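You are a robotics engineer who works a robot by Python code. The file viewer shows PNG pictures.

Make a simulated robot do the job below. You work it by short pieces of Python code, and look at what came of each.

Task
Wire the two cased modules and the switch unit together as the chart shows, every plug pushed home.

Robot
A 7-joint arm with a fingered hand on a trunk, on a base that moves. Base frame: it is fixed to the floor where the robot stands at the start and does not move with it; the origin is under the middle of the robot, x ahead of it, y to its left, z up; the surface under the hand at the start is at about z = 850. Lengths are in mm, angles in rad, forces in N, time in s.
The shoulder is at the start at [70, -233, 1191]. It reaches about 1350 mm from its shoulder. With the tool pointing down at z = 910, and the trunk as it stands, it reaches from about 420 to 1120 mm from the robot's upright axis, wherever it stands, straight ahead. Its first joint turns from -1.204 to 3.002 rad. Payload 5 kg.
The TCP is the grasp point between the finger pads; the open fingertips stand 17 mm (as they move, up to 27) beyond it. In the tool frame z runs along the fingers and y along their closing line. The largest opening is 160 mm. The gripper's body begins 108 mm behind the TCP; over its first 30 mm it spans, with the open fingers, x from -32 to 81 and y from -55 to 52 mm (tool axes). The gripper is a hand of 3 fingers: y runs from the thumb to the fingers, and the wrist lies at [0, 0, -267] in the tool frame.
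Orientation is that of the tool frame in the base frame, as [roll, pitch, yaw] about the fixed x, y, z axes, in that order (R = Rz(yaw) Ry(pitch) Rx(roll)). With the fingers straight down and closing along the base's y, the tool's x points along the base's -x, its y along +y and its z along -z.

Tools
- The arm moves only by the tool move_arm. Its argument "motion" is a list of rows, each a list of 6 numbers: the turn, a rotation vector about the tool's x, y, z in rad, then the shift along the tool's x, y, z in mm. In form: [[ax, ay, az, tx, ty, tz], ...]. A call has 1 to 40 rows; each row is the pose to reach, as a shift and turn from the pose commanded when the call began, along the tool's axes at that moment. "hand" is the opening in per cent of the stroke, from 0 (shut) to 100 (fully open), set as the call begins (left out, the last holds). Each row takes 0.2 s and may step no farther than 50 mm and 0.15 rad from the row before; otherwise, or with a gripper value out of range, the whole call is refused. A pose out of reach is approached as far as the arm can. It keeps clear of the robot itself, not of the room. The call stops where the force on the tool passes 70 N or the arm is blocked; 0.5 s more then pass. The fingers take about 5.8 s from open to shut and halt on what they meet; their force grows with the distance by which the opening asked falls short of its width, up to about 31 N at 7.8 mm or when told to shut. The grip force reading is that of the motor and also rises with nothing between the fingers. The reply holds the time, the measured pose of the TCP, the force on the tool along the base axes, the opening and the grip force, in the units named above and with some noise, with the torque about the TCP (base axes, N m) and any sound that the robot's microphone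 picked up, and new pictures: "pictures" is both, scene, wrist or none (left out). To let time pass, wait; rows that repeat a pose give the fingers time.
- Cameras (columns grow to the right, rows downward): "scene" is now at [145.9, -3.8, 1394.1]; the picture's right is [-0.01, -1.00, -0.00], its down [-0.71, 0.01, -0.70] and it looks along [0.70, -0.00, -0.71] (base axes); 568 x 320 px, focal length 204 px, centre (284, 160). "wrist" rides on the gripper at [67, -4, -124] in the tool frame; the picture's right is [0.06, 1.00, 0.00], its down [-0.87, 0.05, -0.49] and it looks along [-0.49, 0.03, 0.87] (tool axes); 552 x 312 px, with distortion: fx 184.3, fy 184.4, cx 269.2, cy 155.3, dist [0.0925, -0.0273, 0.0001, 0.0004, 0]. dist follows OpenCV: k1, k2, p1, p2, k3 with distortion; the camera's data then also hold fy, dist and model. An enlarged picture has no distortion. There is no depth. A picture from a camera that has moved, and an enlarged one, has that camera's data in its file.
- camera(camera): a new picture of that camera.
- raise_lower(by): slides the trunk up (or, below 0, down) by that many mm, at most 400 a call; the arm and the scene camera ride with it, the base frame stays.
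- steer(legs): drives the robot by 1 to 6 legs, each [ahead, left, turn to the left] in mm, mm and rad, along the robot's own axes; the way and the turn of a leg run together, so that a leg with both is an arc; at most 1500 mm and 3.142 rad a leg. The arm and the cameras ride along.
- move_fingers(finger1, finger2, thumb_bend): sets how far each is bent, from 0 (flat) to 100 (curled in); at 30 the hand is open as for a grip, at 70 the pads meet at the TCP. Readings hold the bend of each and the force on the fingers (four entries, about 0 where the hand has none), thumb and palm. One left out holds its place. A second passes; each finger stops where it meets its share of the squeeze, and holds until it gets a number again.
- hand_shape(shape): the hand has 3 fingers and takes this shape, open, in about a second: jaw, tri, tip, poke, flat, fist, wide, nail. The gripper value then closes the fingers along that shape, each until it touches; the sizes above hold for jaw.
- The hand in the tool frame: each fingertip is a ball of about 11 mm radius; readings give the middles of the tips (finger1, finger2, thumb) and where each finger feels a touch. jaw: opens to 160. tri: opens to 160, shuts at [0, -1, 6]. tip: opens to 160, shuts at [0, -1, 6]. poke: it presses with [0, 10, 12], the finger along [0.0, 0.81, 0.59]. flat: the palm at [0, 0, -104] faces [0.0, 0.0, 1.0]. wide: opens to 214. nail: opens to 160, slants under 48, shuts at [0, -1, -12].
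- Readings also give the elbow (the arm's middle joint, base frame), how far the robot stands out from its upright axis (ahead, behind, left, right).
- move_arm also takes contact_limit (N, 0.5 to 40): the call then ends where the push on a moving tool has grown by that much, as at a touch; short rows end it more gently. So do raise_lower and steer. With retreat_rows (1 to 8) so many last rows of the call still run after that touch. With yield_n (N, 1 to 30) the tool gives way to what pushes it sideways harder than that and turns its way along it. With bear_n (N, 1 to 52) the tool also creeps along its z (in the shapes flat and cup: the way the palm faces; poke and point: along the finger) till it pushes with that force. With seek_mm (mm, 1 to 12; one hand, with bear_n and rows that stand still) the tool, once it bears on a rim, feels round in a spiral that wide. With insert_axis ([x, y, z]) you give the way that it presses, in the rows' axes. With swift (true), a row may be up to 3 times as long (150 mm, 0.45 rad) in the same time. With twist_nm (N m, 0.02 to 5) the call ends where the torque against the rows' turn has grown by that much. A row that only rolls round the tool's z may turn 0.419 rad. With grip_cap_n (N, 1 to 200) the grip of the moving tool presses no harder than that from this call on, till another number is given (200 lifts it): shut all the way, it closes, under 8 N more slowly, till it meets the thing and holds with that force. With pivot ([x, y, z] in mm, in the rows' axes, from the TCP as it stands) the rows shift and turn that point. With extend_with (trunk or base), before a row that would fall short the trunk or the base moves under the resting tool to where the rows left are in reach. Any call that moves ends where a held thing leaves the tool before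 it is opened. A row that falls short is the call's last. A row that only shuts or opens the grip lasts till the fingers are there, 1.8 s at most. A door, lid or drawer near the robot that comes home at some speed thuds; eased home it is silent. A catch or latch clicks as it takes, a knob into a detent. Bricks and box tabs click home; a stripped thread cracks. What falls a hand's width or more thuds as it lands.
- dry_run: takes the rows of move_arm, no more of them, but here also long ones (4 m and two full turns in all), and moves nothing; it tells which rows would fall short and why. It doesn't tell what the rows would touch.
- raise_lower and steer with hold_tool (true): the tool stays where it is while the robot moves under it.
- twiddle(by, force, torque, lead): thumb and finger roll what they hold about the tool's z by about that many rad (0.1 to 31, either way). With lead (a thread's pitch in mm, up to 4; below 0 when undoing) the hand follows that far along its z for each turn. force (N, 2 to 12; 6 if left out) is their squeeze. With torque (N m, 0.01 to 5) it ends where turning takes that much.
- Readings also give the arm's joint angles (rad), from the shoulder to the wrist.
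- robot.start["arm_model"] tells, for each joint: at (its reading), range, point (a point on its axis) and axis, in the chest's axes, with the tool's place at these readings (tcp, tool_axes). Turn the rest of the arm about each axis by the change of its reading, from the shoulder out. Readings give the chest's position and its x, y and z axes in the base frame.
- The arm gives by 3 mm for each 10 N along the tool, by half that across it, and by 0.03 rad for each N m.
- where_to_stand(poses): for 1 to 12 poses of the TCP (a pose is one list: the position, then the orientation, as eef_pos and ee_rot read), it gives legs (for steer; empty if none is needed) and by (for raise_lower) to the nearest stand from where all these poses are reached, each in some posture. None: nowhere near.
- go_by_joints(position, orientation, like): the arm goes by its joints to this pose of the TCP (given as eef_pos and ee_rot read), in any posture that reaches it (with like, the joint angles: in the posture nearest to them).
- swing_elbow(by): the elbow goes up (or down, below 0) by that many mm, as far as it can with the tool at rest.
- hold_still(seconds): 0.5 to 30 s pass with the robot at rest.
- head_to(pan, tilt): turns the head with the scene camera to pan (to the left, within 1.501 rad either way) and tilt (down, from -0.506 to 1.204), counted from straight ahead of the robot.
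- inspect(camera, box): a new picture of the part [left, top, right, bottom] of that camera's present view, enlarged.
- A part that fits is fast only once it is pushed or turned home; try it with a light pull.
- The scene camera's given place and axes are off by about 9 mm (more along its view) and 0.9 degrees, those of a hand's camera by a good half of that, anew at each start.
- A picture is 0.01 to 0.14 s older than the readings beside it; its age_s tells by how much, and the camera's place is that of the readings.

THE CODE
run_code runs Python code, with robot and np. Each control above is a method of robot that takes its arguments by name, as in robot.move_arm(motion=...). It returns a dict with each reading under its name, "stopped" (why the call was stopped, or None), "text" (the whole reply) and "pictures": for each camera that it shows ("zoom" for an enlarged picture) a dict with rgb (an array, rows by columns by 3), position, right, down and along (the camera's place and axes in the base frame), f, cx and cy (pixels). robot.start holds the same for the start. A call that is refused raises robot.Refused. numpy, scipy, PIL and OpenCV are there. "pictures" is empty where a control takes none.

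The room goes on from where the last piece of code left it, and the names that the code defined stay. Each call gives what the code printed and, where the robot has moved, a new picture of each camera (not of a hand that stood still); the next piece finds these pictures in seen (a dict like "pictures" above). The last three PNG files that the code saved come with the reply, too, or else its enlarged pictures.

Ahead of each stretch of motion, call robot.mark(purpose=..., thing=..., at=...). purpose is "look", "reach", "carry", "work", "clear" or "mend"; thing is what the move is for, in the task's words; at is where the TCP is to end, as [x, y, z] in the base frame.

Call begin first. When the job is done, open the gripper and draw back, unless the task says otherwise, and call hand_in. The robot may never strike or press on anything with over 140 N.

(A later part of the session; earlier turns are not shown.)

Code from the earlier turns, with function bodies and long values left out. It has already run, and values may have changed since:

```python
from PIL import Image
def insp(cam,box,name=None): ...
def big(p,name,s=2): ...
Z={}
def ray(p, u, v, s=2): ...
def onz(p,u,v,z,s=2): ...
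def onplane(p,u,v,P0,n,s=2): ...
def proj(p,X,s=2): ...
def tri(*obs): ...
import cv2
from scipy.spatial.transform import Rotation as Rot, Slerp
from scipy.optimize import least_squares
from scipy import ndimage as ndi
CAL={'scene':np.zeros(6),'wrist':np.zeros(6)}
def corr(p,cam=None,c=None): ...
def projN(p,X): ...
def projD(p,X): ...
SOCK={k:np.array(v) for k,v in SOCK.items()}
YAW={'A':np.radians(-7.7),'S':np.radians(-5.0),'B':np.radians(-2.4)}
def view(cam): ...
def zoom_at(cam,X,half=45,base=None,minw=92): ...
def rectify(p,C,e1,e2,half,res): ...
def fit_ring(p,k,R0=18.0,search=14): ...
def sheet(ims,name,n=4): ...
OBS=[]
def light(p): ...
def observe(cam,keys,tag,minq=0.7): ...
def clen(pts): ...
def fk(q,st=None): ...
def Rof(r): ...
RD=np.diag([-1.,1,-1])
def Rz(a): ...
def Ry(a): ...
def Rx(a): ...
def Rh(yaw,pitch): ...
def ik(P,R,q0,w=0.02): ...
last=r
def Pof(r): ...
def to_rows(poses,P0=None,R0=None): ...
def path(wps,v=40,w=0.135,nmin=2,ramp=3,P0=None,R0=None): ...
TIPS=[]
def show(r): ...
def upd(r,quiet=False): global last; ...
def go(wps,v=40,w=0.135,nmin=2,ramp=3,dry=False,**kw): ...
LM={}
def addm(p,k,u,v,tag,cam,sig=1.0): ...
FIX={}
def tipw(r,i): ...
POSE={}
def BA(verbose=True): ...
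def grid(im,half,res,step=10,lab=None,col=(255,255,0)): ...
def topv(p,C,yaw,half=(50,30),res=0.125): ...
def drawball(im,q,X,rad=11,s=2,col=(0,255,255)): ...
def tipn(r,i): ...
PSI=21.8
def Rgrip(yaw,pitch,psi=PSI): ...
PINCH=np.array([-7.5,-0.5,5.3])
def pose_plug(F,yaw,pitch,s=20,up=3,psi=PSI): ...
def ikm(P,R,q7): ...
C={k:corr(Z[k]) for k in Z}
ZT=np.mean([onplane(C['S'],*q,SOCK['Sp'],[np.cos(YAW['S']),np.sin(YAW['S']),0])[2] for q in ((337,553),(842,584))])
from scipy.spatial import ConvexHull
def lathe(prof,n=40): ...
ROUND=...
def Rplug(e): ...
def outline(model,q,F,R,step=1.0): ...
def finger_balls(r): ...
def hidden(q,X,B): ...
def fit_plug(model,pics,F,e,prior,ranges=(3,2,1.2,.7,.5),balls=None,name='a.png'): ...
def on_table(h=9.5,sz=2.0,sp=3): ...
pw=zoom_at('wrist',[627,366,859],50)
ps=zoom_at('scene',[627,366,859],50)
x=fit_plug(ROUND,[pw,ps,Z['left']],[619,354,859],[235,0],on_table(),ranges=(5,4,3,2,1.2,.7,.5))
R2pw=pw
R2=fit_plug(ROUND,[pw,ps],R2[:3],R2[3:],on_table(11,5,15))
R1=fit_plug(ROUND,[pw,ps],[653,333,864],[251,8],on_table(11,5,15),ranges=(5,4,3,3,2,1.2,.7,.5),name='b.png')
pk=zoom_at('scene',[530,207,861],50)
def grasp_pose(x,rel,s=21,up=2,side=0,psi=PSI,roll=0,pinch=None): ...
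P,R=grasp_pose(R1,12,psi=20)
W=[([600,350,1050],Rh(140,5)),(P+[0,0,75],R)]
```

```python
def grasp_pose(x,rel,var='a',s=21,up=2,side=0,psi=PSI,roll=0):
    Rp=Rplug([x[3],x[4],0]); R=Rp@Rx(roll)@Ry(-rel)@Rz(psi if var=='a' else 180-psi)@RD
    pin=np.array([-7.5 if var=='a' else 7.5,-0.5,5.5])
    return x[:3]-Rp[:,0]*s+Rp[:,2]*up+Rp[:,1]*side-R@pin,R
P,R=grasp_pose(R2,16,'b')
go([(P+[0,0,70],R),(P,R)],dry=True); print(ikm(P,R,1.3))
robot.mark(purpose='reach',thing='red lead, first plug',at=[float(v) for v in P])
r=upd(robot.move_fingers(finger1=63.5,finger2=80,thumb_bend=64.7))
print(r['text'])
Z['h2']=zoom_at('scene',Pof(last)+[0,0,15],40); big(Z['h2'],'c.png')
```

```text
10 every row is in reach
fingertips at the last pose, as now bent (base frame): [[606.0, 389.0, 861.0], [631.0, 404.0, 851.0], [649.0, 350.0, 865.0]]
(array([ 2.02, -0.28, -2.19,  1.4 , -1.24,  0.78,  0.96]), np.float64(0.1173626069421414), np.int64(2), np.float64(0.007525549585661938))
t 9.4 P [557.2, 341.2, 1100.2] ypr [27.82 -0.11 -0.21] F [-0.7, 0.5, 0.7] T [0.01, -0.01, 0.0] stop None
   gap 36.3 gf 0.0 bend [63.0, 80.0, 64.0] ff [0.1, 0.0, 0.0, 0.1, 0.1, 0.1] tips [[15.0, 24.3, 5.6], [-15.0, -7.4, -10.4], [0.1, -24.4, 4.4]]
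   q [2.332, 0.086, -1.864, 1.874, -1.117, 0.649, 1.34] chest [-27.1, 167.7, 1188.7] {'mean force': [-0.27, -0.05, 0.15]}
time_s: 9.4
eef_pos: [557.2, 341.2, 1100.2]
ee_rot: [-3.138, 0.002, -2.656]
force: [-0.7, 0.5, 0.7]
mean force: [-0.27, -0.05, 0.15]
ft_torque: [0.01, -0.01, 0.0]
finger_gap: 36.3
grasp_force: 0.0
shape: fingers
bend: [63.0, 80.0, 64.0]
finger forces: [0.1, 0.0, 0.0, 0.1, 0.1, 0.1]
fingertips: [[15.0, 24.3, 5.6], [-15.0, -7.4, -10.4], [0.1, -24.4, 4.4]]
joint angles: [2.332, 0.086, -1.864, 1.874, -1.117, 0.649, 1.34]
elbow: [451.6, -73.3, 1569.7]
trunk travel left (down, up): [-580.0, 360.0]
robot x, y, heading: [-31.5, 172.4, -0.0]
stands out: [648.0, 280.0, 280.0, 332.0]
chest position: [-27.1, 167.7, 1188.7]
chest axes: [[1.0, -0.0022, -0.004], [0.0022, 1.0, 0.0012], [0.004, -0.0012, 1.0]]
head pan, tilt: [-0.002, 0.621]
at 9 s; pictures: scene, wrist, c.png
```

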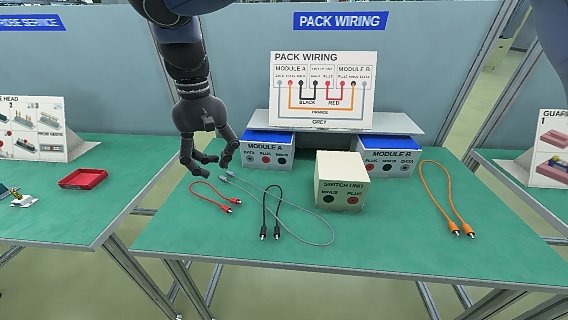

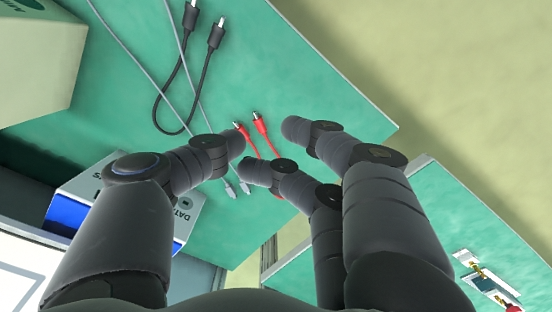

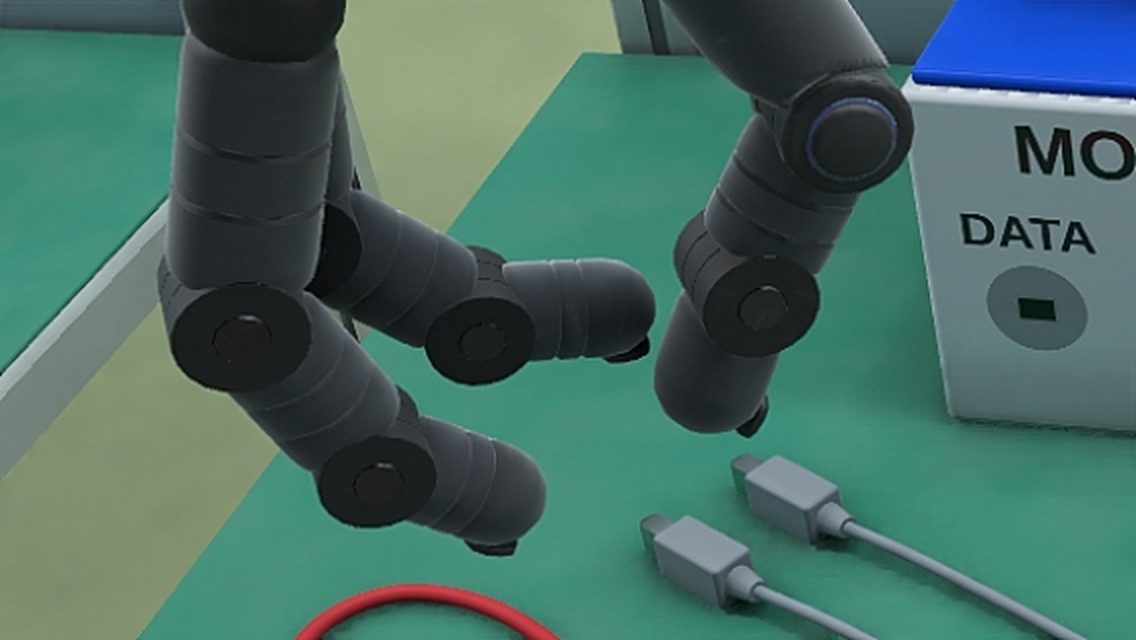

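```python
r=upd(robot.move_fingers(finger2=92))
P,R=grasp_pose(R2,16,'b',up=3)
r=go([(P+[0,0,45],R)],v=35)
def finger_balls(r):
    B=[]
    for i in range(3):
        t=np.array(r['fingertips'][i],float)
        if i<2 and r['bend'][i]>75: ch=[t,t+[0,22,8],[t[0],40,-48],[t[0],35,-115]]
        elif i<2: ch=[t,t+[0,21,-13],[t[0],min(60,t[1]+38),-48],[t[0],35,-115]]
        else: ch=[t,t+[0,-13,-21],[0,t[1]-36,-51],[0,-35,-115]]
        ch=np.array(ch,float)
        for j,(ra,rb) in enumerate([(11.5,14),(14,16),(16,16)]):
            for u in np.linspace(0,1,7): B.append(np.r_[Pof(r)+Rof(r)@(ch[j]*(1-u)+ch[j+1]*u),ra+(rb-ra)*u])
    return np.array(B)
def mid(x): return x[:3]-Rplug(x[3:])[:,0]*12
pw=zoom_at('wrist',mid(R2),50); ps=zoom_at('scene',mid(R2),50)
R2=fit_plug(ROUND,[pw,ps,R2pw],R2[:3],R2[3:],on_table(11,5,15))
big(pw,'b.png'); big(ps,'c.png')
```

```text
t 10.7 P [557.4, 340.9, 1100.3] ypr [27.82 -0.11 -0.21] F [-0.6, 0.0, -0.2] T [0.02, -0.02, -0.01] stop None
   gap 35.7 gf 0.2 bend [63.0, 92.0, 64.0] ff [0.0, 0.0, 0.0, 0.0, 0.0, 0.0] tips [[15.0, 24.3, 5.6], [-14.7, -22.0, -33.9], [0.1, -24.4, 4.4]]
   q [2.332, 0.086, -1.864, 1.874, -1.117, 0.649, 1.34] chest [-27.1, 167.6, 1188.7] {'mean force': [-0.37, 0.1, 0.26]}
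t 13.1 P [635.1, 373.8, 910.4] ypr [29.89 19.37 -8.23] F [-0.6, 0.3, -0.5] T [0.01, 0.0, -0.01] stop None
   gap 28.3 gf 0.1 bend [63.0, 92.0, 65.0] ff [0.1, 0.0, 0.0, 0.0, 0.0, 0.1] tips [[15.0, 24.3, 5.6], [-14.9, -22.3, -34.9], [0.7, -14.6, -3.2]]
   q [2.115, -0.293, -2.208, 1.424, -1.201, 0.866, 0.981] chest [-25.4, 170.0, 1190.3] {"joints allow a turn about the tool's z of": [2.094, -0.524]}
plug F [616.54 352.48 860.66] ypr [234.21   2.11   0.01] sd [0.16 0.11 0.36 0.27 0.69 0.5 ]
at 13 s; pictures: scene, wrist, a.png, b.png, c.png
```

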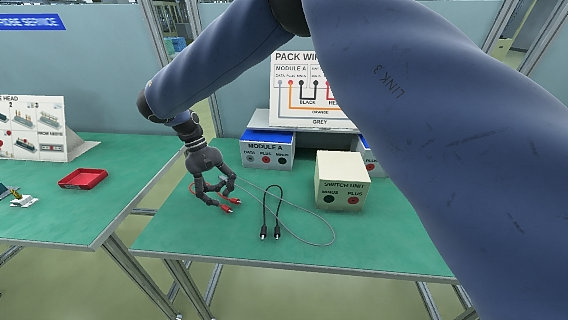

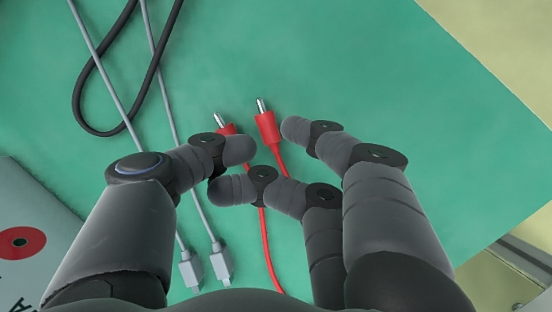

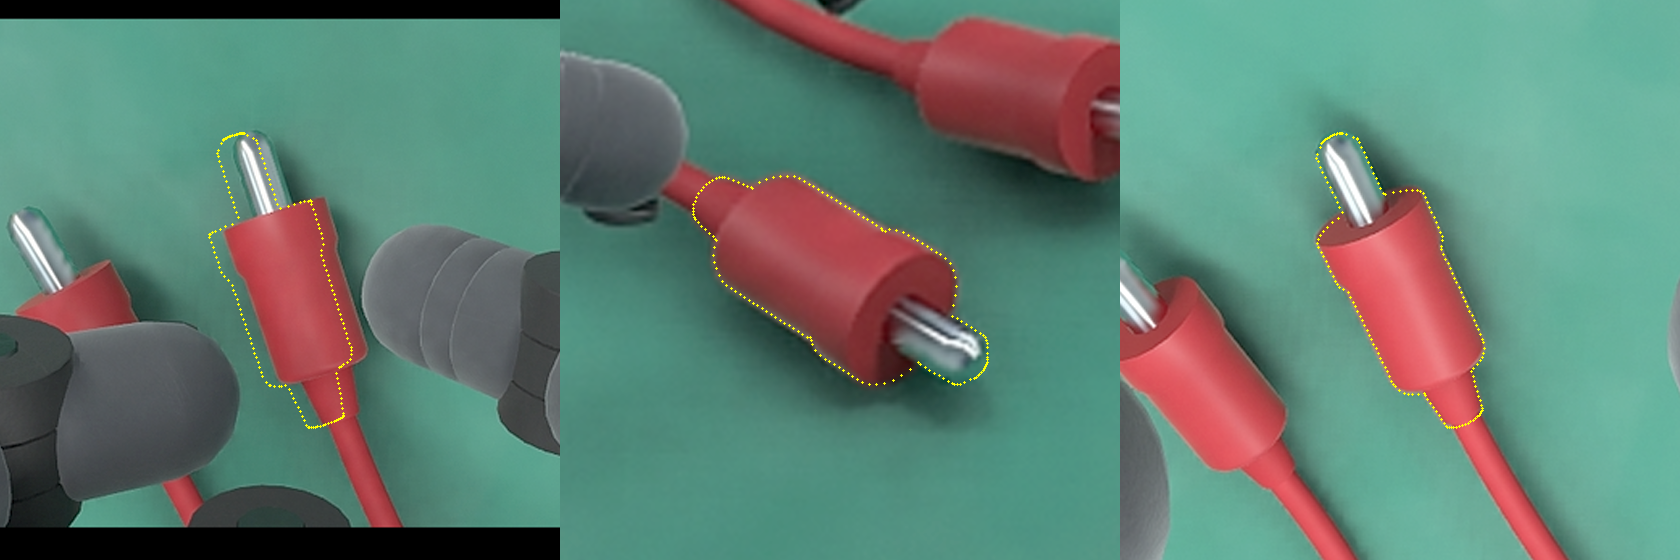

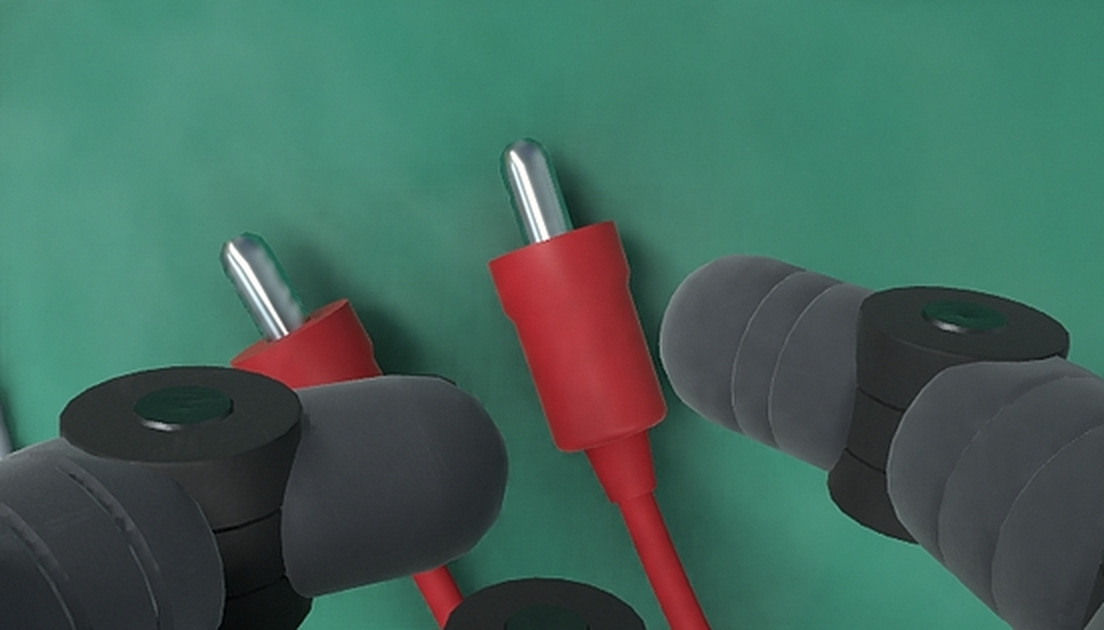

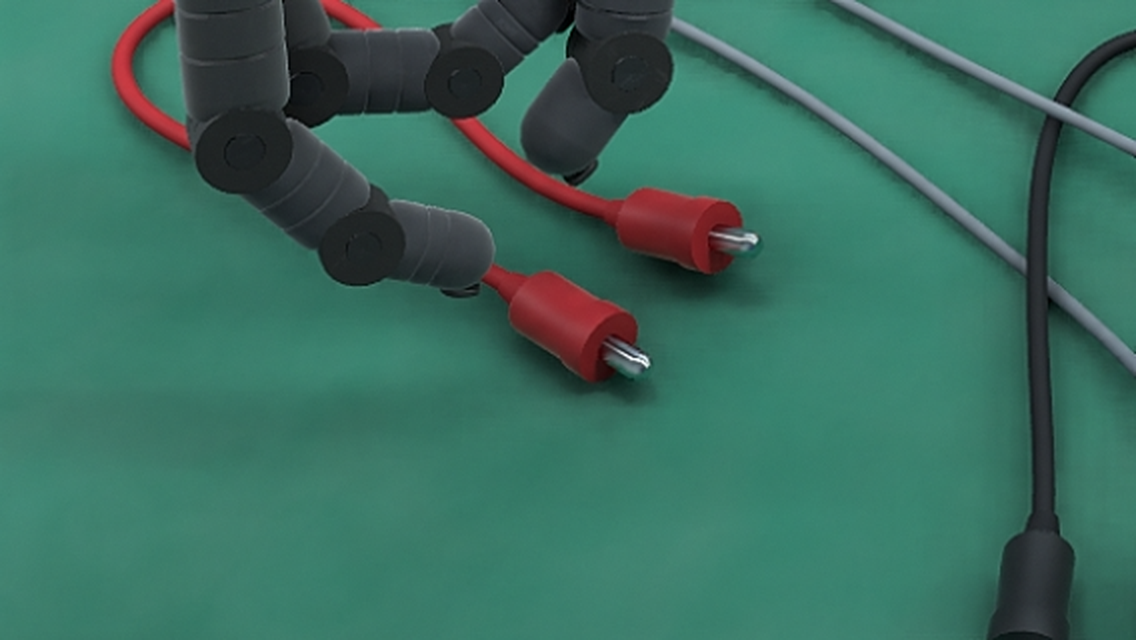

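```python
rr=robot.camera(camera='wrist'); print(rr['text'])
ps2=zoom_at('scene',Pof(last)+[0,0,20],55); pw2=zoom_at('wrist',Pof(last)+Rof(last)@[-10,0,-15],45)
for p,n in ((ps2,'a.png'),(pw2,'b.png')):
    im=cv2.resize(p['rgb'],None,fx=2,fy=2,interpolation=cv2.INTER_CUBIC); im=(255*(im/255.)**0.7).astype(np.uint8)
    for i in range(3): drawball(im,corr(p),tipw(last,i))
    Image.fromarray(im).save(n)
print(Rof(last).T@(pw['position']-Pof(last)),Rof(last).T@(pw2['position']-Pof(last)))
xw=fit_plug(ROUND,[pw],R2[:3]+[-3,2,0],R2[3:],on_table(11,15,15),name=None)
xs=fit_plug(ROUND,[pw,ps],R2[:3]+[-2,1,0],R2[3:],on_table(11,15,15),name='c.png')
print(fk(last['joint angles'])[0]-Pof(last))
```

```text
taken
[  65.88   -2.02 -125.71] [  65.88   -2.02 -125.71]
plug F [614.6  354.38 859.21] ypr [234.96  -1.61   0.02] sd [0.14 0.13 0.88 0.34 1.75 0.5 ]
plug F [613.46 353.92 866.85] ypr [235.29  -0.05  -0.01] sd [0.18 0.13 0.33 0.33 0.67 0.5 ]
[-3.52  2.82  2.52]
at 13 s; pictures: a.png, b.png, c.png
```

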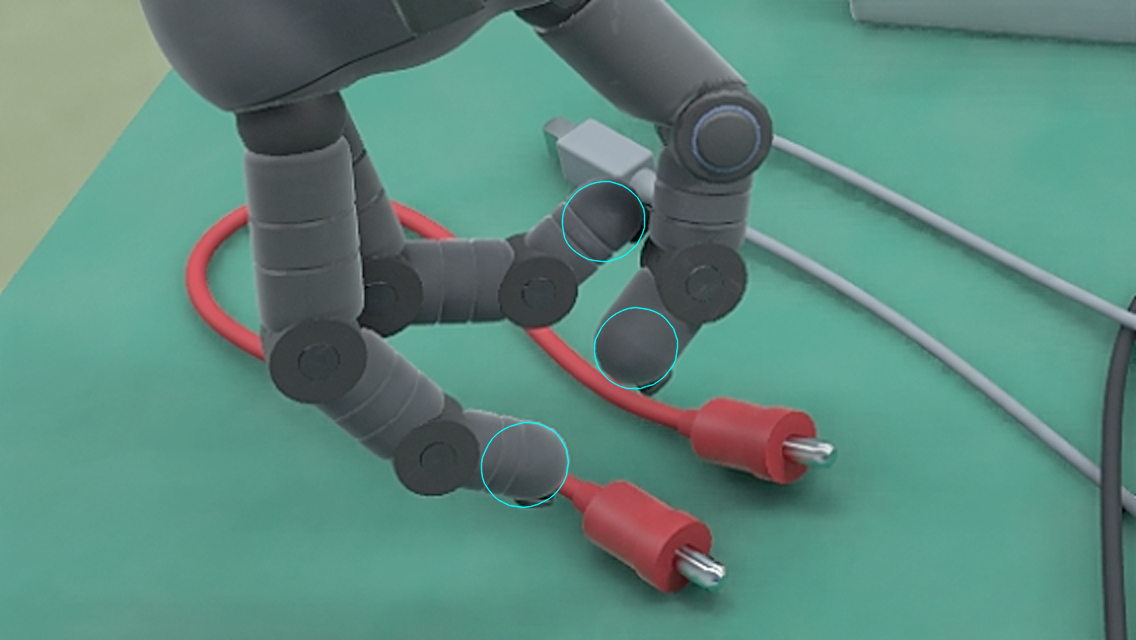

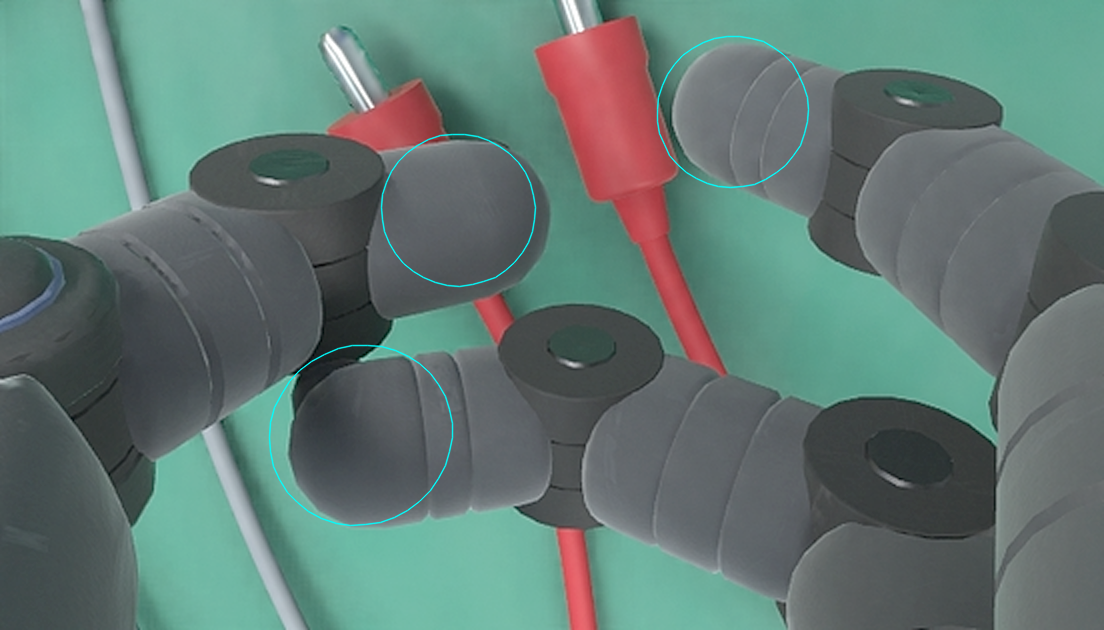

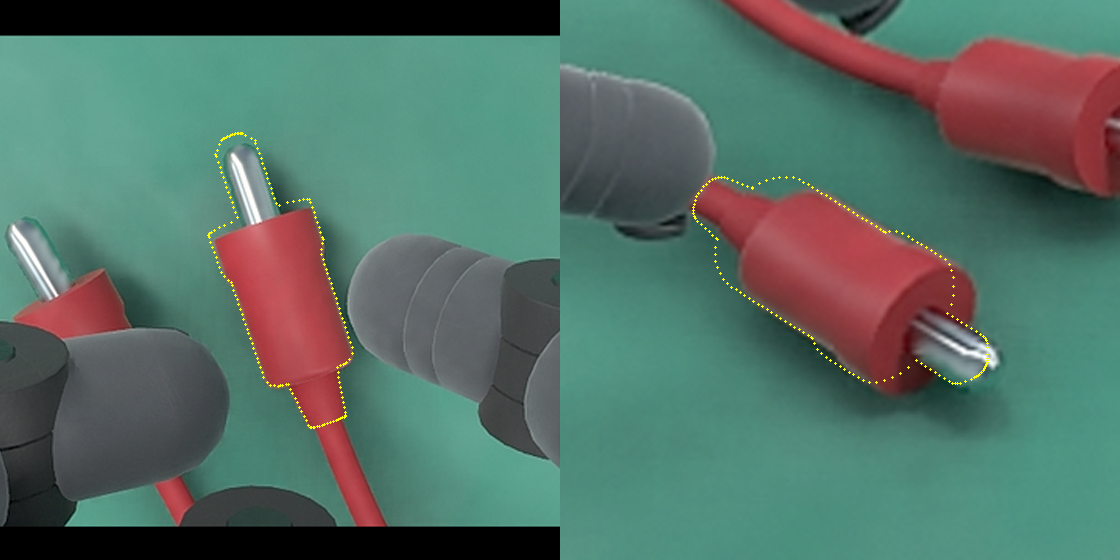

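```python
def Rc(p):
    R=np.array([p['right'],p['down'],p['along']],float).T;U,_,Vt=np.linalg.svd(R);return U@Vt
def rel(p,P,e):
    R=Rot.from_euler('xyz',e).as_matrix(); return R.T@(p['position']-np.array(P)),R.T@Rc(p)
t0,Rt0=rel(robot.start['pictures']['wrist'],robot.start['eef_pos'],robot.start['ee_rot'])
for nm,p,P,e in [('start',robot.start['pictures']['wrist'],robot.start['eef_pos'],robot.start['ee_rot']),('w2',Z['w2'],robot.start['eef_pos'],robot.start['ee_rot']),('wf1',Z['wf1'],[588.8,171.7,1099.0],[-3.138,0.002,-2.655]),('tips',Z['tips'],[588.8,171.7,1099.0],[-3.138,0.002,-2.655]),('R2pw',R2pw,[557.2,341.2,1100.2],[-3.138,0.002,-2.656]),('pw',pw,last['eef_pos'],last['ee_rot']),('seen',seen['wrist'],last['eef_pos'],last['ee_rot']),('pw2',pw2,last['eef_pos'],last['ee_rot'])]:
    t,Rt=rel(p,P,e); print(nm,p['position'],t,np.degrees(Rot.from_matrix(Rt0.T@Rt).as_rotvec()),p.get('age_s'))
for o in OBS:
    if o['tag'] in('s3','w3','w1','s2'): print(o['tag'],o['k'],o['p']['position'],o['p']['right']*1000)
r=upd(robot.hold_still(seconds=0.5)); p=view('wrist'); t,Rt=rel(p,r['eef_pos'],r['ee_rot']); print(p['position'],t,np.degrees(Rot.from_matrix(Rt0.T@Rt).as_rotvec()))
```

```text
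start [ 611.2    5.7 1350.8] [  65.9    -2.89 -124.74] [0. 0. 0.] 0.035
w2 [ 611.2    5.7 1350.8] [  65.9    -2.89 -124.74] [0. 0. 0.] 0.035
wf1 [ 532.3  137.  1222.3] [  65.92   -4.7  -123.42] [ 0.18 -0.   -0.22] 0.042
tips [ 532.3  137.  1222.3] [  65.92   -4.7  -123.42] [ 0.18 -0.   -0.22] 0.042
R2pw [ 500.6  303.9 1224.1] [  67.22   -7.02 -124.01] [ 0.14 -0.07 -0.02] 0.054
pw [ 609.1  377.3 1049.9] [  65.88   -2.02 -125.71] [ 0.22  0.03 -0.2 ] 0.022
seen [ 609.1  377.3 1049.9] [  65.88   -2.02 -125.71] [ 0.22  0.03 -0.2 ] 0.022
pw2 [ 609.1  377.3 1049.9] [  65.88   -2.02 -125.71] [ 0.22  0.03 -0.2 ] 0.022
s2 f1_1 [ 153.8   -2.  1409.9] [   -1.5 -1000.     -1.3]
s2 th_1 [ 153.8   -2.  1409.9] [   -1.5 -1000.     -1.3]
s2 Am [ 153.8   -2.  1409.9] [   -1.5 -1000.     -1.3]
s2 Sm [ 153.8   -2.  1409.9] [   -1.5 -1000.     -1.3]
s2 Sp [ 153.8   -2.  1409.9] [   -1.5 -1000.     -1.3]
s2 Bp [ 153.8   -2.  1409.9] [   -1.5 -1000.     -1.3]
s2 Bm [ 153.8   -2.  1409.9] [   -1.5 -1000.     -1.3]
s2 Bd [ 153.8   -2.  1409.9] [   -1.5 -1000.     -1.3]
w1 Ad [ 532.3  137.  1222.3] [-523.1  852.3   -3.8]
w1 Ap [ 532.3  137.  1222.3] [-523.1  852.3   -3.8]
w1 Am [ 532.3  137.  1222.3] [-523.1  852.3   -3.8]
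w1 Sm [ 532.3  137.  1222.3] [-523.1  852.3   -3.8]
w1 Sp [ 532.3  137.  1222.3] [-523.1  852.3   -3.8]
w1 th_1 [ 532.3  137.  1222.3] [-523.1  852.3   -3.8]
w1 f1_1 [ 532.3  137.  1222.3] [-523.1  852.3   -3.8]
w1 f2_1 [ 532.3  137.  1222.3] [-523.1  852.3   -3.8]
s3 Ad [ 123.1  165.9 1409.8] [   -3.7 -1000.     -3. ]
s3 Ap [ 123.1  165.9 1409.8] [   -3.7 -1000.     -3. ]
s3 Am [ 123.1  165.9 1409.8] [   -3.7 -1000.     -3. ]
s3 Sm [ 123.1  165.9 1409.8] [   -3.7 -1000.     -3. ]
s3 Sp [ 123.1  165.9 1409.8] [   -3.7 -1000.     -3. ]
s3 Bp [ 123.1  165.9 1409.8] [   -3.7 -1000.     -3. ]
s3 Bm [ 123.1  165.9 1409.8] [   -3.7 -1000.     -3. ]
s3 Bd [ 123.1  165.9 1409.8] [   -3.7 -1000.     -3. ]
w3 Ad [ 500.6  303.9 1224.1] [-519.2  854.6   -3.2]
t 13.6 P [635.1, 373.8, 910.4] ypr [29.89 19.37 -8.23] F [0.2, 1.4, 0.0] T [0.02, 0.02, 0.0] stop None
   gap 28.3 gf 0.0 bend [63.0, 92.0, 65.0] ff [0.0, 0.1, 0.0, 0.0, 0.0, 0.0] tips [[15.0, 24.3, 5.6], [-14.9, -22.3, -34.9], [0.7, -14.6, -3.2]]
   q [2.115, -0.291, -2.208, 1.424, -1.201, 0.864, 0.981] chest [-25.4, 170.0, 1190.2] {'mean force': [-0.11, 0.07, 0.41]}
[ 609.   377.2 1049.9] [  66.01   -2.05 -125.66] [ 0.17  0.02 -0.21]
at 14 s; pictures: scene, wrist
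```

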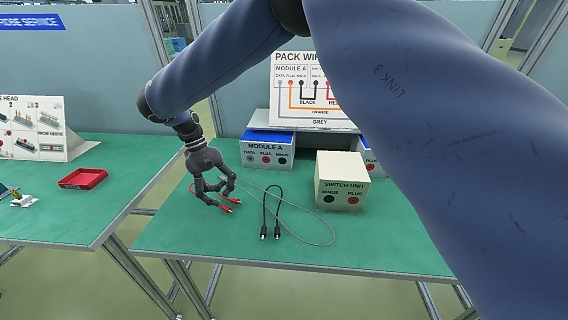

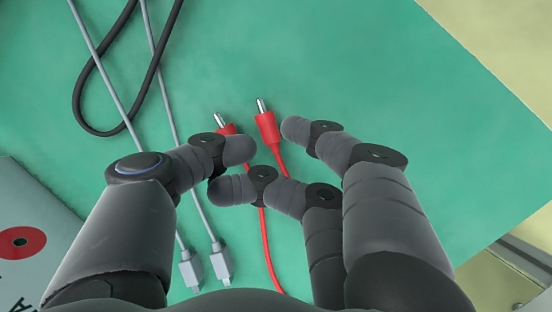

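```python
TC=np.array([66.6,-4.0,-124.3]); RT=Rt0@Rot.from_rotvec(np.radians([0.13,-0.01,-0.11])).as_matrix()
def tool_from(p):
    R=Rc(p)@RT.T; return p['position']-R@TC,R
def Pof(r): return r['P'] if 'P' in r else np.array(r['eef_pos'],float)
def Rof(r): return r['R'] if 'R' in r else Rot.from_euler('xyz',r['ee_rot']).as_matrix()
DEV=[]
def show(r):
    e=Rot.from_matrix(Rof(r)@RD).as_euler('ZYX',degrees=True)
    print('t',r['time_s'],'P',Pof(r),'ypr',e,'F',r['force'],'T',r['ft_torque'],'stop',r['stopped'])
    print('   gf',r['grasp_force'],'bend',r['bend'],'ff',r['finger forces'],'tips',r['fingertips'])
    print('   q',r['joint angles'],'chest z',r['chest position'][2],{k:v for k,v in r.items() if k not in robot.start and k not in('P','R')})
def upd(r,quiet=False):
    global last
    p=view('wrist'); r['P'],r['R']=tool_from(p); DEV.append(rel(p,r['eef_pos'],r['ee_rot']))
    last=r; TIPS.append((r['shape'],r['bend'],r['fingertips'],r['finger_gap'],r['grasp_force']))
    if not quiet: show(r)
    return r
def tp(p,t): P,R=tool_from(p); return P+R@np.array(t,float)
FIX.update(f1_0=tp(Z['w2'],[15,90.7,6.7]),th_0=tp(Z['w2'],[0,-92.2,4.8]),f1_1=tp(Z['wf1'],[15,26.9,5.4]),f2_1=tp(Z['wf1'],[-15,27.2,5.3]),th_1=tp(Z['wf1'],[0,-28,5]))
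FIX.update(f1_4=tp(pw2,[15,24.3,5.6]),f2_4=tp(pw2,[-15,-22.3,-34.9]),th_4=tp(pw2,[0.3,-14.6,-3.2]))
for k,u,v in [('f1_4',526,464),('th_4',636,348),('f2_4',604,221)]: addm(ps2,k,u,v,'s4','scene',1.0)
for k,u,v in [('f1_4',746,116),('th_4',473,217),('f2_4',379,441)]: addm(pw2,k,u,v,'w4','wrist',2.0)
def plug_obs(name,model,p,x,tag,prior=None):
    y=fit_plug(model,[p],x[:3],x[3:],prior or (lambda y:np.array([(y[2]-x[2])/3,(y[4]-x[4])/2,(y[5]-x[5])/.5])),ranges=(4,3,2,1.2,.7,.5),name=None)
    LM.setdefault(name,mid(y)); OBS.append(dict(p=light(p),k=name,uv=projN(corr(p),mid(y)),tag=tag,q=1,sig=0.7)); return y
for p,t in ((pw,'w4'),(ps,'s4'),(R2pw,'w3'),(Z['left'],'s0'),(Z['w1'],'w0')): plug_obs('R2',ROUND,p,R2 if p is not pw else np.r_[xw[:2],R2[2:]],t)
V=observe('scene',['Ad','Ap','Am','Sm','Sp'],'s4'); V+=observe('wrist',['Ap'],'w4',0.6); sheet(V,'a.png',6)
BA()
r=upd(robot.move_fingers(finger2=100,thumb_bend=64.7))
```

```text
plug F [614.42 354.38 860.41] ypr [234.68   0.91   0.03] sd [0.12 0.12 0.84 0.3  1.26 0.5 ]
plug F [616.34 353.28 861.73] ypr [233.08   4.14   0.01] sd [2.33 0.97 2.68 0.48 0.82 0.5 ]
plug F [615.98 352.01 861.78] ypr [233.98   3.19   0.02] sd [0.63 0.31 1.85 0.37 1.35 0.5 ]
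plug F [618.09 354.77 859.65] ypr [233.27   5.45   0.01] sd [2.32 1.87 2.72 0.44 0.69 0.5 ]
plug F [618.19 351.72 860.22] ypr [234.72   2.25   0.02] sd [0.26 1.74 2.47 0.63 1.32 0.5 ]
s4 scene Ad q 1.00 R 18.07 [0.02 0.16 0.24]
s4 scene Ap q 1.00 R 18.14 [0.02 0.12 0.3 ]
s4 scene Am q 0.99 R 18.17 [0.02 0.15 0.24]
s4 scene Sm q 0.99 R 18.20 [0.01 0.15 0.26]
s4 scene Sp q 0.99 R 18.16 [-0.01 -0.07  0.27]
w4 wrist Ap q 0.74 R 18.38 [ 0.13  0.91 -0.03]
cost 70.1 n 65 yaw {'A': np.float64(-8.05), 'S': np.float64(-5.03), 'B': np.float64(-2.48)}
scene [ 0.27 -0.27  0.18] [  6.38 -14.14  16.58] sd [0.12 0.09 0.06] [1.09 1.24 0.83]
wrist [-0.32  0.46 -0.45] [ 4.52  1.85 -4.52] sd [0.09 0.08 0.09] [0.41 0.43 0.79]
Ad [866.52 310.95 904.15] [0.7  0.53 0.79]
Ap [856.7  241.45 904.12] [0.64 0.49 0.77]
Am [846.88 172.   904.1 ] [0.69 0.48 0.79]
Sm [626.33  13.16 904.23] [0.59 0.39 0.77]
Sp [619.33 -66.4  903.86] [0.67 0.48 0.77]
Bp [ 800.89 -185.01  904.08] [0.97 0.66 0.81]
Bm [ 797.86 -255.1   904.04] [1.02 0.71 0.79]
Bd [ 794.83 -325.2   904.02] [1.12 0.79 0.81]
R2 [621.89 364.14 861.62] [0.43 0.33 0.76]
s0 rms mrad 0.13 [ 0.77  0.67 -1.09] [ 0.07 -0.05  0.03]
s1 rms mrad 1.13 [ 0.29  0.06 -0.05] [ 0.01 -0.07  0.05]
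s2 rms mrad 1.20 [ 0.23  0.05 -0.15] [ 0.07 -0.    0.14]
s3 rms mrad 0.20 [-0.25 -0.17 -0.1 ] [-0.07  0.06 -0.1 ]
s4 rms mrad 0.63 [-0.28  0.01  0.38] [-0.01  0.01 -0.07]
w0 rms mrad 1.13 [ 0.56 -0.43 -0.23] [-0.12 -0.1  -0.07]
w1 rms mrad 2.43 [-0.73 -0.08 -0.01] [-0.01  0.11 -0.04]
w3 rms mrad 0.57 [0.18 0.84 0.29] [ 0.25 -0.03  0.07]
w4 rms mrad 1.76 [-0.07 -0.25 -0.13] [-0.11  0.03  0.02]
t 14.4 P [634.72 375.99 911.19] ypr [29.98 19.42 -8.22] F [0.6, 0.1, 0.4] T [-0.01, 0.03, 0.02] stop None
   gf 0.0 bend [63.0, 100.0, 65.0] ff [0.0, 0.1, 0.0, 0.0, 0.1, 0.1] tips [[15.0, 24.3, 5.6], [-15.4, -25.0, -51.9], [0.7, -14.6, -3.2]]
   q [2.115, -0.291, -2.208, 1.424, -1.201, 0.864, 0.981] chest z 1190.3 {'mean force': [0.09, -0.07, -0.06]}
at 14 s; pictures: scene, wrist, a.png
```

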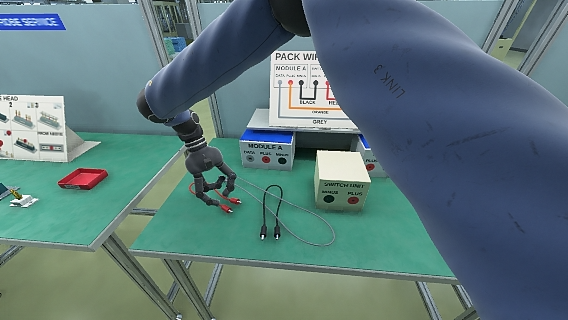

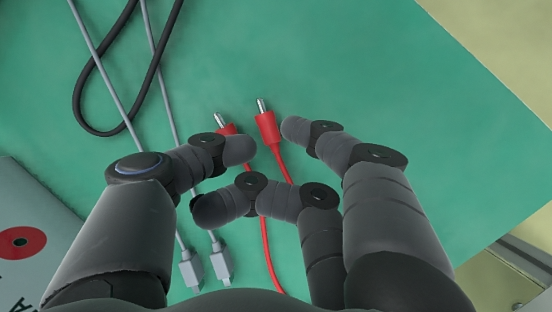

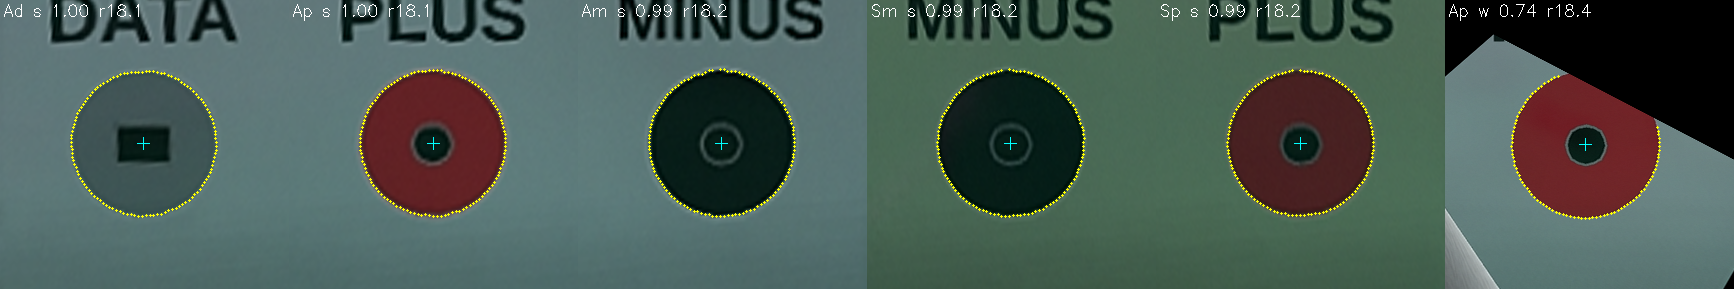

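```python
r=upd(robot.move_fingers(thumb_bend=62))
EPO=np.zeros(3); OLD={'s0','s1','s2','w0','w1'}
def BA(verbose=True,wsig=(.0007,.25),res=False):
    global EPO
    ks=list(SOCK)+list(LM); tags=sorted({o['tag'] for o in OBS}); allp={**SOCK,**LM}
    x0=np.r_[CAL['scene'],CAL['wrist'],np.concatenate([allp[k] for k in ks]),np.concatenate([POSE.get(t,np.zeros(6)) for t in tags]),EPO]
    n=len(ks)
    Rn=np.array([Rc(o['p']) for o in OBS]); Pn=np.array([o['p']['position'] for o in OBS]); isw=np.array([o['p']['cam']=='wrist' for o in OBS])
    m=np.array([[(o['uv'][0]-o['p']['cx'])/o['p']['f'],(o['uv'][1]-o['p']['cy'])/o['p'].get('fy',o['p']['f'])] for o in OBS])
    sg=np.array([0.7/np.linalg.norm(FIX[o['k']]-o['p']['position']) if o['k'] in FIX else max(o.get('sig',0.5)/o['p']['f'],0.0005,(0.4 if o['k'] in LM else 0.15)/np.linalg.norm(allp[o['k']]-o['p']['position'])) for o in OBS])
    ti=np.array([tags.index(o['tag']) for o in OBS]); fk_=list(FIX); ki=np.array([(ks+fk_).index(o['k']) for o in OBS]); FX=np.array([FIX[k] for k in fk_])
    old=np.array([o['tag'] in OLD and o['k'] not in FIX for o in OBS])
    def rep(x):
        X=np.vstack([x[12:12+3*n].reshape(n,3),FX]); T=x[12+3*n:-3].reshape(-1,6)
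        c=np.where(isw[:,None],x[6:12],x[:6])+T[ti]; Y=X[ki]
        Y=Y+old[:,None]*(np.r_[x[-3:-1],0]+np.cross([0,0,x[-1]],Y))
        d=np.einsum('nji,nj->ni',Rn,Y-Pn)-c[:,3:]
        d=Rot.from_rotvec(c[:,:3]).inv().apply(d)
        return (d[:,:2]/d[:,2:]-m),X,T
    ts=np.array([[.003]*3+[.5]*3 if t=='s0' else [wsig[0]]*3+[wsig[1]]*3 if t[0]=='w' else [.0004]*3+[.15]*3 for t in tags])
    def f(x):
        e,X,T=rep(x); e=e/sg[:,None]; e=e/np.sqrt(1+np.abs(e)/3)
        S=dict(zip(ks,X))
        pr=[x[:3]/.011,x[3:6]/[9,9,14],x[6:9]/.007,x[9:12]/5,(T/ts).ravel(),x[-3:]/[2,2,.003],(X[:8,2]-X[:8,2].mean())/.2,(S['Ad']+S['Am']-2*S['Ap'])/.2,(S['Bd']+S['Bp']-2*S['Bm'])/.2,[(np.linalg.norm(S['Ad']-S['Am'])-np.linalg.norm(S['Bd']-S['Bp']))/.2]]
        return np.concatenate([e.ravel()]+pr)
    s=least_squares(f,x0,x_scale='jac'); x=s.x; sd=np.sqrt(np.diag(np.linalg.pinv(s.jac.T@s.jac)))
    CAL['scene'],CAL['wrist']=x[:6],x[6:12]; e,X,T=rep(x); EPO=x[-3:]
    for i,k in enumerate(ks): (SOCK if k in SOCK else LM)[k]=X[i]
    for t,v in zip(tags,T): POSE[t]=v
    for b,(l,rr) in {'A':('Ad','Am'),'S':('Sm','Sp'),'B':('Bp','Bd')}.items():
        d=SOCK[l]-SOCK[rr]; YAW[b]=np.arctan2(-d[0],d[1])
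    print('cost',round(2*s.cost,1),'n',len(OBS),'yaw',np.degrees(list(YAW.values())),'epoch',EPO*[1,1,1e3],'spacing',np.linalg.norm(SOCK['Ad']-SOCK['Am']).round(2))
    for c,j in (('scene',0),('wrist',6)): print(c,np.degrees(x[j:j+3]),x[j+3:j+6],'sd',np.degrees(sd[j:j+3]),sd[j+3:j+6])
    for i,k in enumerate(ks):
        if verbose or k in SOCK: print(k,X[i],sd[12+3*i:15+3*i])
    if verbose:
        for j,t in enumerate(tags): print(t,'rms %.2f'%(np.sqrt(((e/sg[:,None])[ti==j]**2).mean())),T[j,:3]*1e3,T[j,3:])
BA()
BA(True,wsig=(.002,1.0))
```

```text
t 15.3 P [634.72 375.99 911.19] ypr [29.98 19.42 -8.22] F [-0.2, -1.1, 0.1] T [0.03, 0.0, 0.0] stop None
   gf 0.1 bend [63.0, 100.0, 63.0] ff [0.0, 0.0, 0.0, 0.0, 0.0, 0.0] tips [[15.0, 24.3, 5.6], [-15.3, -24.8, -53.0], [0.0, -18.8, -3.5]]
   q [2.115, -0.291, -2.208, 1.424, -1.201, 0.864, 0.981] chest z 1190.3 {'mean force': [-0.01, -0.17, -0.05]}
cost 56.4 n 65 yaw [-7.8  -4.89 -2.26] epoch [-1.57 -0.02 -0.17] spacing 140.31
scene [ 0.28 -0.47  0.04] [  8.81 -14.69  16.48] sd [0.12 0.12 0.08] [1.35 1.27 0.86]
wrist [-0.28  0.52 -0.63] [ 4.5   2.03 -5.37] sd [0.09 0.09 0.12] [0.48 0.47 0.81]
Ad [866.83 311.62 904.57] [0.94 0.67 0.88]
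Ap [857.31 242.09 904.55] [0.9  0.64 0.87]
Am [847.79 172.6  904.54] [0.94 0.65 0.88]
Sm [627.9   12.79 904.59] [0.92 0.57 0.87]
Sp [621.09 -66.83 904.42] [1.06 0.69 0.88]
Bp [ 803.14 -184.64  904.56] [1.39 0.94 0.89]
Bm [ 800.36 -254.72  904.54] [1.5  1.03 0.88]
Bd [ 797.6  -324.82  904.54] [1.65 1.14 0.89]
R2 [621.94 363.95 861.92] [0.59 0.42 0.93]
s0 rms 0.26 [ 0.46  1.15 -1.4 ] [ 0.11 -0.01 -0.14]
s1 rms 0.78 [0.05 0.1  0.02] [ 0.01 -0.02 -0.  ]
s2 rms 0.80 [-0.05  0.13 -0.03] [0.04 0.02 0.04]
s3 rms 0.29 [ 0.01 -0.24 -0.05] [-0.05 -0.   -0.01]
s4 rms 0.69 [-0.   -0.01  0.09] [-0.01 -0.01 -0.01]
w0 rms 0.87 [ 0.15 -0.21 -0.34] [-0.08 -0.01  0.01]
w1 rms 0.67 [-0.24 -0.03  0.18] [ 0.03  0.01 -0.08]
w3 rms 0.62 [0.12 0.58 0.12] [ 0.15 -0.01  0.08]
w4 rms 0.69 [-0.08 -0.25 -0.07] [-0.09  0.02 -0.02]
cost 50.9 n 65 yaw [-7.87 -5.   -2.32] epoch [-1.33 -0.2  -0.27] spacing 140.26
scene [ 0.33 -0.4   0.08] [  8.13 -13.98  15.88] sd [0.13 0.16 0.11] [1.72 1.4  1.26]
wrist [-0.24  0.45 -0.52] [ 4.68  2.2  -5.61] sd [0.14 0.13 0.18] [0.82 0.8  1.07]
Ad [866.14 311.27 905.29] [1.31 0.88 1.1 ]
Ap [856.54 241.78 905.27] [1.3  0.85 1.09]
Am [846.94 172.34 905.27] [1.36 0.86 1.1 ]
Sm [626.82  12.96 905.31] [1.31 0.76 1.08]
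Sp [619.85 -66.59 905.17] [1.52 0.93 1.11]
Bp [ 801.88 -184.61  905.29] [2.06 1.36 1.11]
Bm [ 799.04 -254.66  905.27] [2.24 1.51 1.1 ]
Bd [ 796.2  -324.73  905.26] [2.44 1.68 1.11]
R2 [621.83 364.08 862.13] [0.68 0.45 1.06]
s0 rms 0.23 [ 0.39  1.14 -1.18] [ 0.09  0.   -0.09]
s1 rms 0.75 [0.06 0.18 0.01] [ 0.02 -0.02 -0.01]
s2 rms 0.82 [-0.04  0.21 -0.03] [0.05 0.02 0.04]
s3 rms 0.29 [-0.01 -0.33 -0.06] [-0.06  0.   -0.01]
s4 rms 0.62 [-0.02 -0.08  0.1 ] [-0.02 -0.01 -0.01]
w0 rms 0.72 [ 0.77  0.11 -1.27] [-0.38  0.02  0.04]
w1 rms 0.79 [-0.63  0.47  0.08] [ 0.17 -0.1  -0.65]
w3 rms 0.25 [-0.26  0.84  0.62] [0.54 0.23 0.22]
w4 rms 0.56 [-0.23 -0.8  -0.17] [-0.14 -0.06  0.17]
at 15 s; pictures: scene, wrist
```

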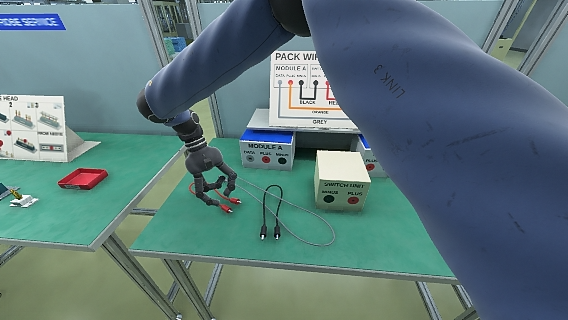

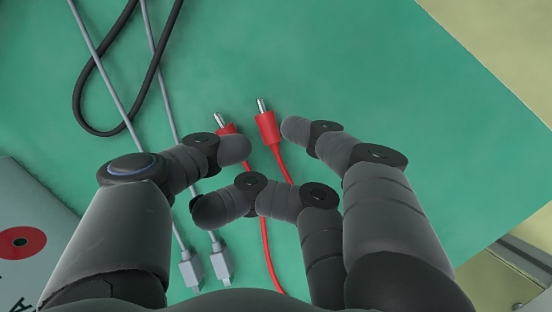

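```python
BA(False)
robot.mark(purpose='mend',thing='thumb before the red plug',at=[float(v) for v in Pof(last)])
r=upd(robot.move_fingers(thumb_bend=50))
```

```text
cost 56.4 n 65 yaw [-7.8  -4.89 -2.26] epoch [-1.57 -0.02 -0.17] spacing 140.31
scene [ 0.28 -0.47  0.04] [  8.81 -14.68  16.48] sd [0.12 0.12 0.08] [1.35 1.27 0.86]
wrist [-0.28  0.52 -0.63] [ 4.5   2.03 -5.37] sd [0.09 0.09 0.12] [0.48 0.47 0.81]
Ad [866.83 311.62 904.57] [0.94 0.67 0.88]
Ap [857.31 242.09 904.55] [0.9  0.64 0.87]
Am [847.79 172.6  904.54] [0.94 0.65 0.88]
Sm [627.9   12.79 904.59] [0.92 0.57 0.87]
Sp [621.09 -66.83 904.42] [1.06 0.69 0.88]
Bp [ 803.14 -184.64  904.56] [1.39 0.94 0.89]
Bm [ 800.36 -254.73  904.54] [1.5  1.03 0.88]
Bd [ 797.6  -324.82  904.54] [1.65 1.14 0.89]
t 16.3 P [634.72 376.09 911.19] ypr [29.98 19.42 -8.22] F [0.1, -0.3, -0.5] T [0.02, 0.01, 0.03] stop None
   gf 0.1 bend [63.0, 100.0, 43.0] ff [0.1, 0.0, 0.0, 0.1, 0.1, 0.1] tips [[15.0, 24.3, 5.6], [-15.3, -24.8, -53.0], [0.9, -40.2, -1.6]]
   q [2.115, -0.291, -2.208, 1.424, -1.201, 0.864, 0.981] chest z 1190.3 {'mean force': [0.09, -0.22, -0.06]}
at 16 s; pictures: scene, wrist
```

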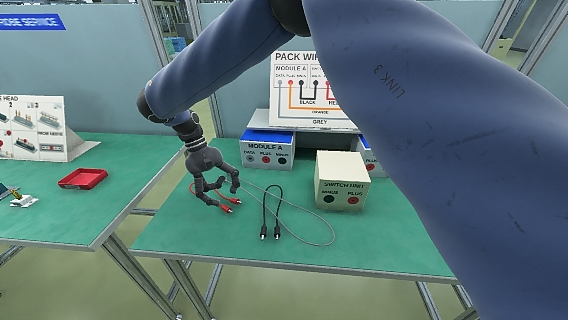

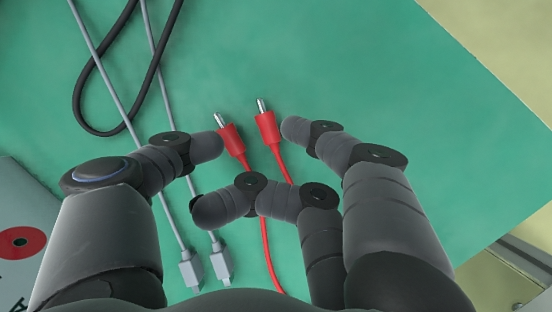

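```python
r=upd(robot.move_arm(motion=[[0,0,0,0,0,0]],hand=40))
if r['fingertips'][2][2]>3:
    r=upd(robot.move_fingers(finger1=63.5,finger2=100))
```

```text
t 18.2 P [634.72 376.09 911.19] ypr [29.98 19.42 -8.22] F [-0.6, 0.7, 0.1] T [0.03, 0.0, 0.02] stop None
   gf 0.0 bend [54.0, 55.0, 54.0] ff [0.1, 0.0, 0.0, 0.0, 0.1, 0.0] tips [[15.2, 42.0, 6.5], [-15.0, 41.5, 6.0], [0.3, -42.0, 4.1]]
   q [2.115, -0.291, -2.208, 1.424, -1.201, 0.864, 0.981] chest z 1190.3 {'mean force': [-0.23, 0.08, -0.16], "joints allow a turn about the tool's z of": [2.094, -0.524]}
t 19.5 P [634.72 375.99 911.19] ypr [29.98 19.42 -8.22] F [-0.1, -0.6, 0.2] T [0.01, 0.02, 0.0] stop None
   gf 0.0 bend [63.0, 84.0, 54.0] ff [0.1, 0.0, 0.0, 0.0, 0.0, 0.1] tips [[14.9, 25.4, 7.5], [-15.3, -15.9, -18.6], [0.3, -42.0, 4.1]]
   q [2.115, -0.291, -2.208, 1.424, -1.201, 0.864, 0.981] chest z 1190.3 {'mean force': [0.06, -0.16, 0.0]}
at 19 s; pictures: scene, wrist
```

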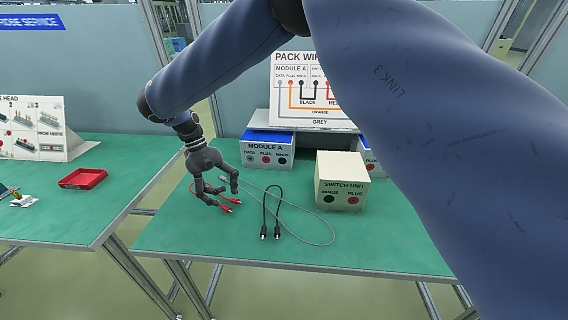

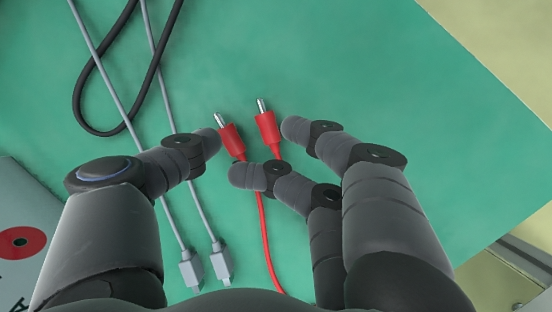

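```python
C={k:corr(Z[k]) for k in Z}
ZT=SOCK['Sp'][2]-52
R2=fit_plug(ROUND,[pw,ps,R2pw],R2[:3],R2[3:],on_table(10,5,15),name='a.png'); print(ZT)
P,R=grasp_pose(R2,16,'b',up=3)
robot.mark(purpose='reach',thing='red lead, first plug',at=[float(v) for v in P])
r=go([(P+[0,0,25],R)],v=12)
r=upd(robot.move_fingers(thumb_bend=64.7))
def tips_in_plug(x,r=None):
    r=r or last; Rp=Rplug([x[3],x[4],0]); return np.array([Rp.T@(tipw(r,i)-x[:3]) for i in range(3)])
print(tips_in_plug(R2))
```

```text
plug F [615.48 353.99 861.31] ypr [234.48   2.22   0.01] sd [0.12 0.11 0.31 0.28 0.66 0.5 ]
852.4191039697655
t 20.8 P [636.93 375.29 892.68] ypr [31.53 17.03 -7.11] F [0.4, 1.0, 1.3] T [0.0, -0.01, -0.02] stop None
   gf 0.0 bend [63.0, 99.0, 38.0] ff [0.1, 0.0, 0.1, 0.0, 0.0, 0.1] tips [[14.9, 25.4, 7.5], [-14.4, -25.9, -50.2], [-0.1, -44.5, 4.1]]
   q [2.091, -0.262, -2.185, 1.466, -1.162, 0.782, 1.016] chest z 1190.3 {"joints allow a turn about the tool's z of": [2.094, -1.047]}
t 21.8 P [637.03 375.26 892.89] ypr [31.54 17.02 -7.09] F [-0.6, 0.1, -0.1] T [-0.02, 0.01, 0.0] stop None
   gf 0.0 bend [63.0, 100.0, 65.0] ff [0.0, 0.1, 0.0, 0.1, 0.0, 0.0] tips [[14.9, 25.4, 7.5], [-15.5, -25.4, -52.4], [0.4, -14.8, -3.9]]
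   q [2.091, -0.262, -2.185, 1.466, -1.162, 0.782, 1.016] chest z 1190.3 {'mean force': [-0.22, 0.16, -0.01]}
[[-22.3  -23.94  26.71]
 [-47.9   34.51  81.68]
 [-24.01  18.77  38.1 ]]
at 22 s; pictures: scene, wrist, a.png
```

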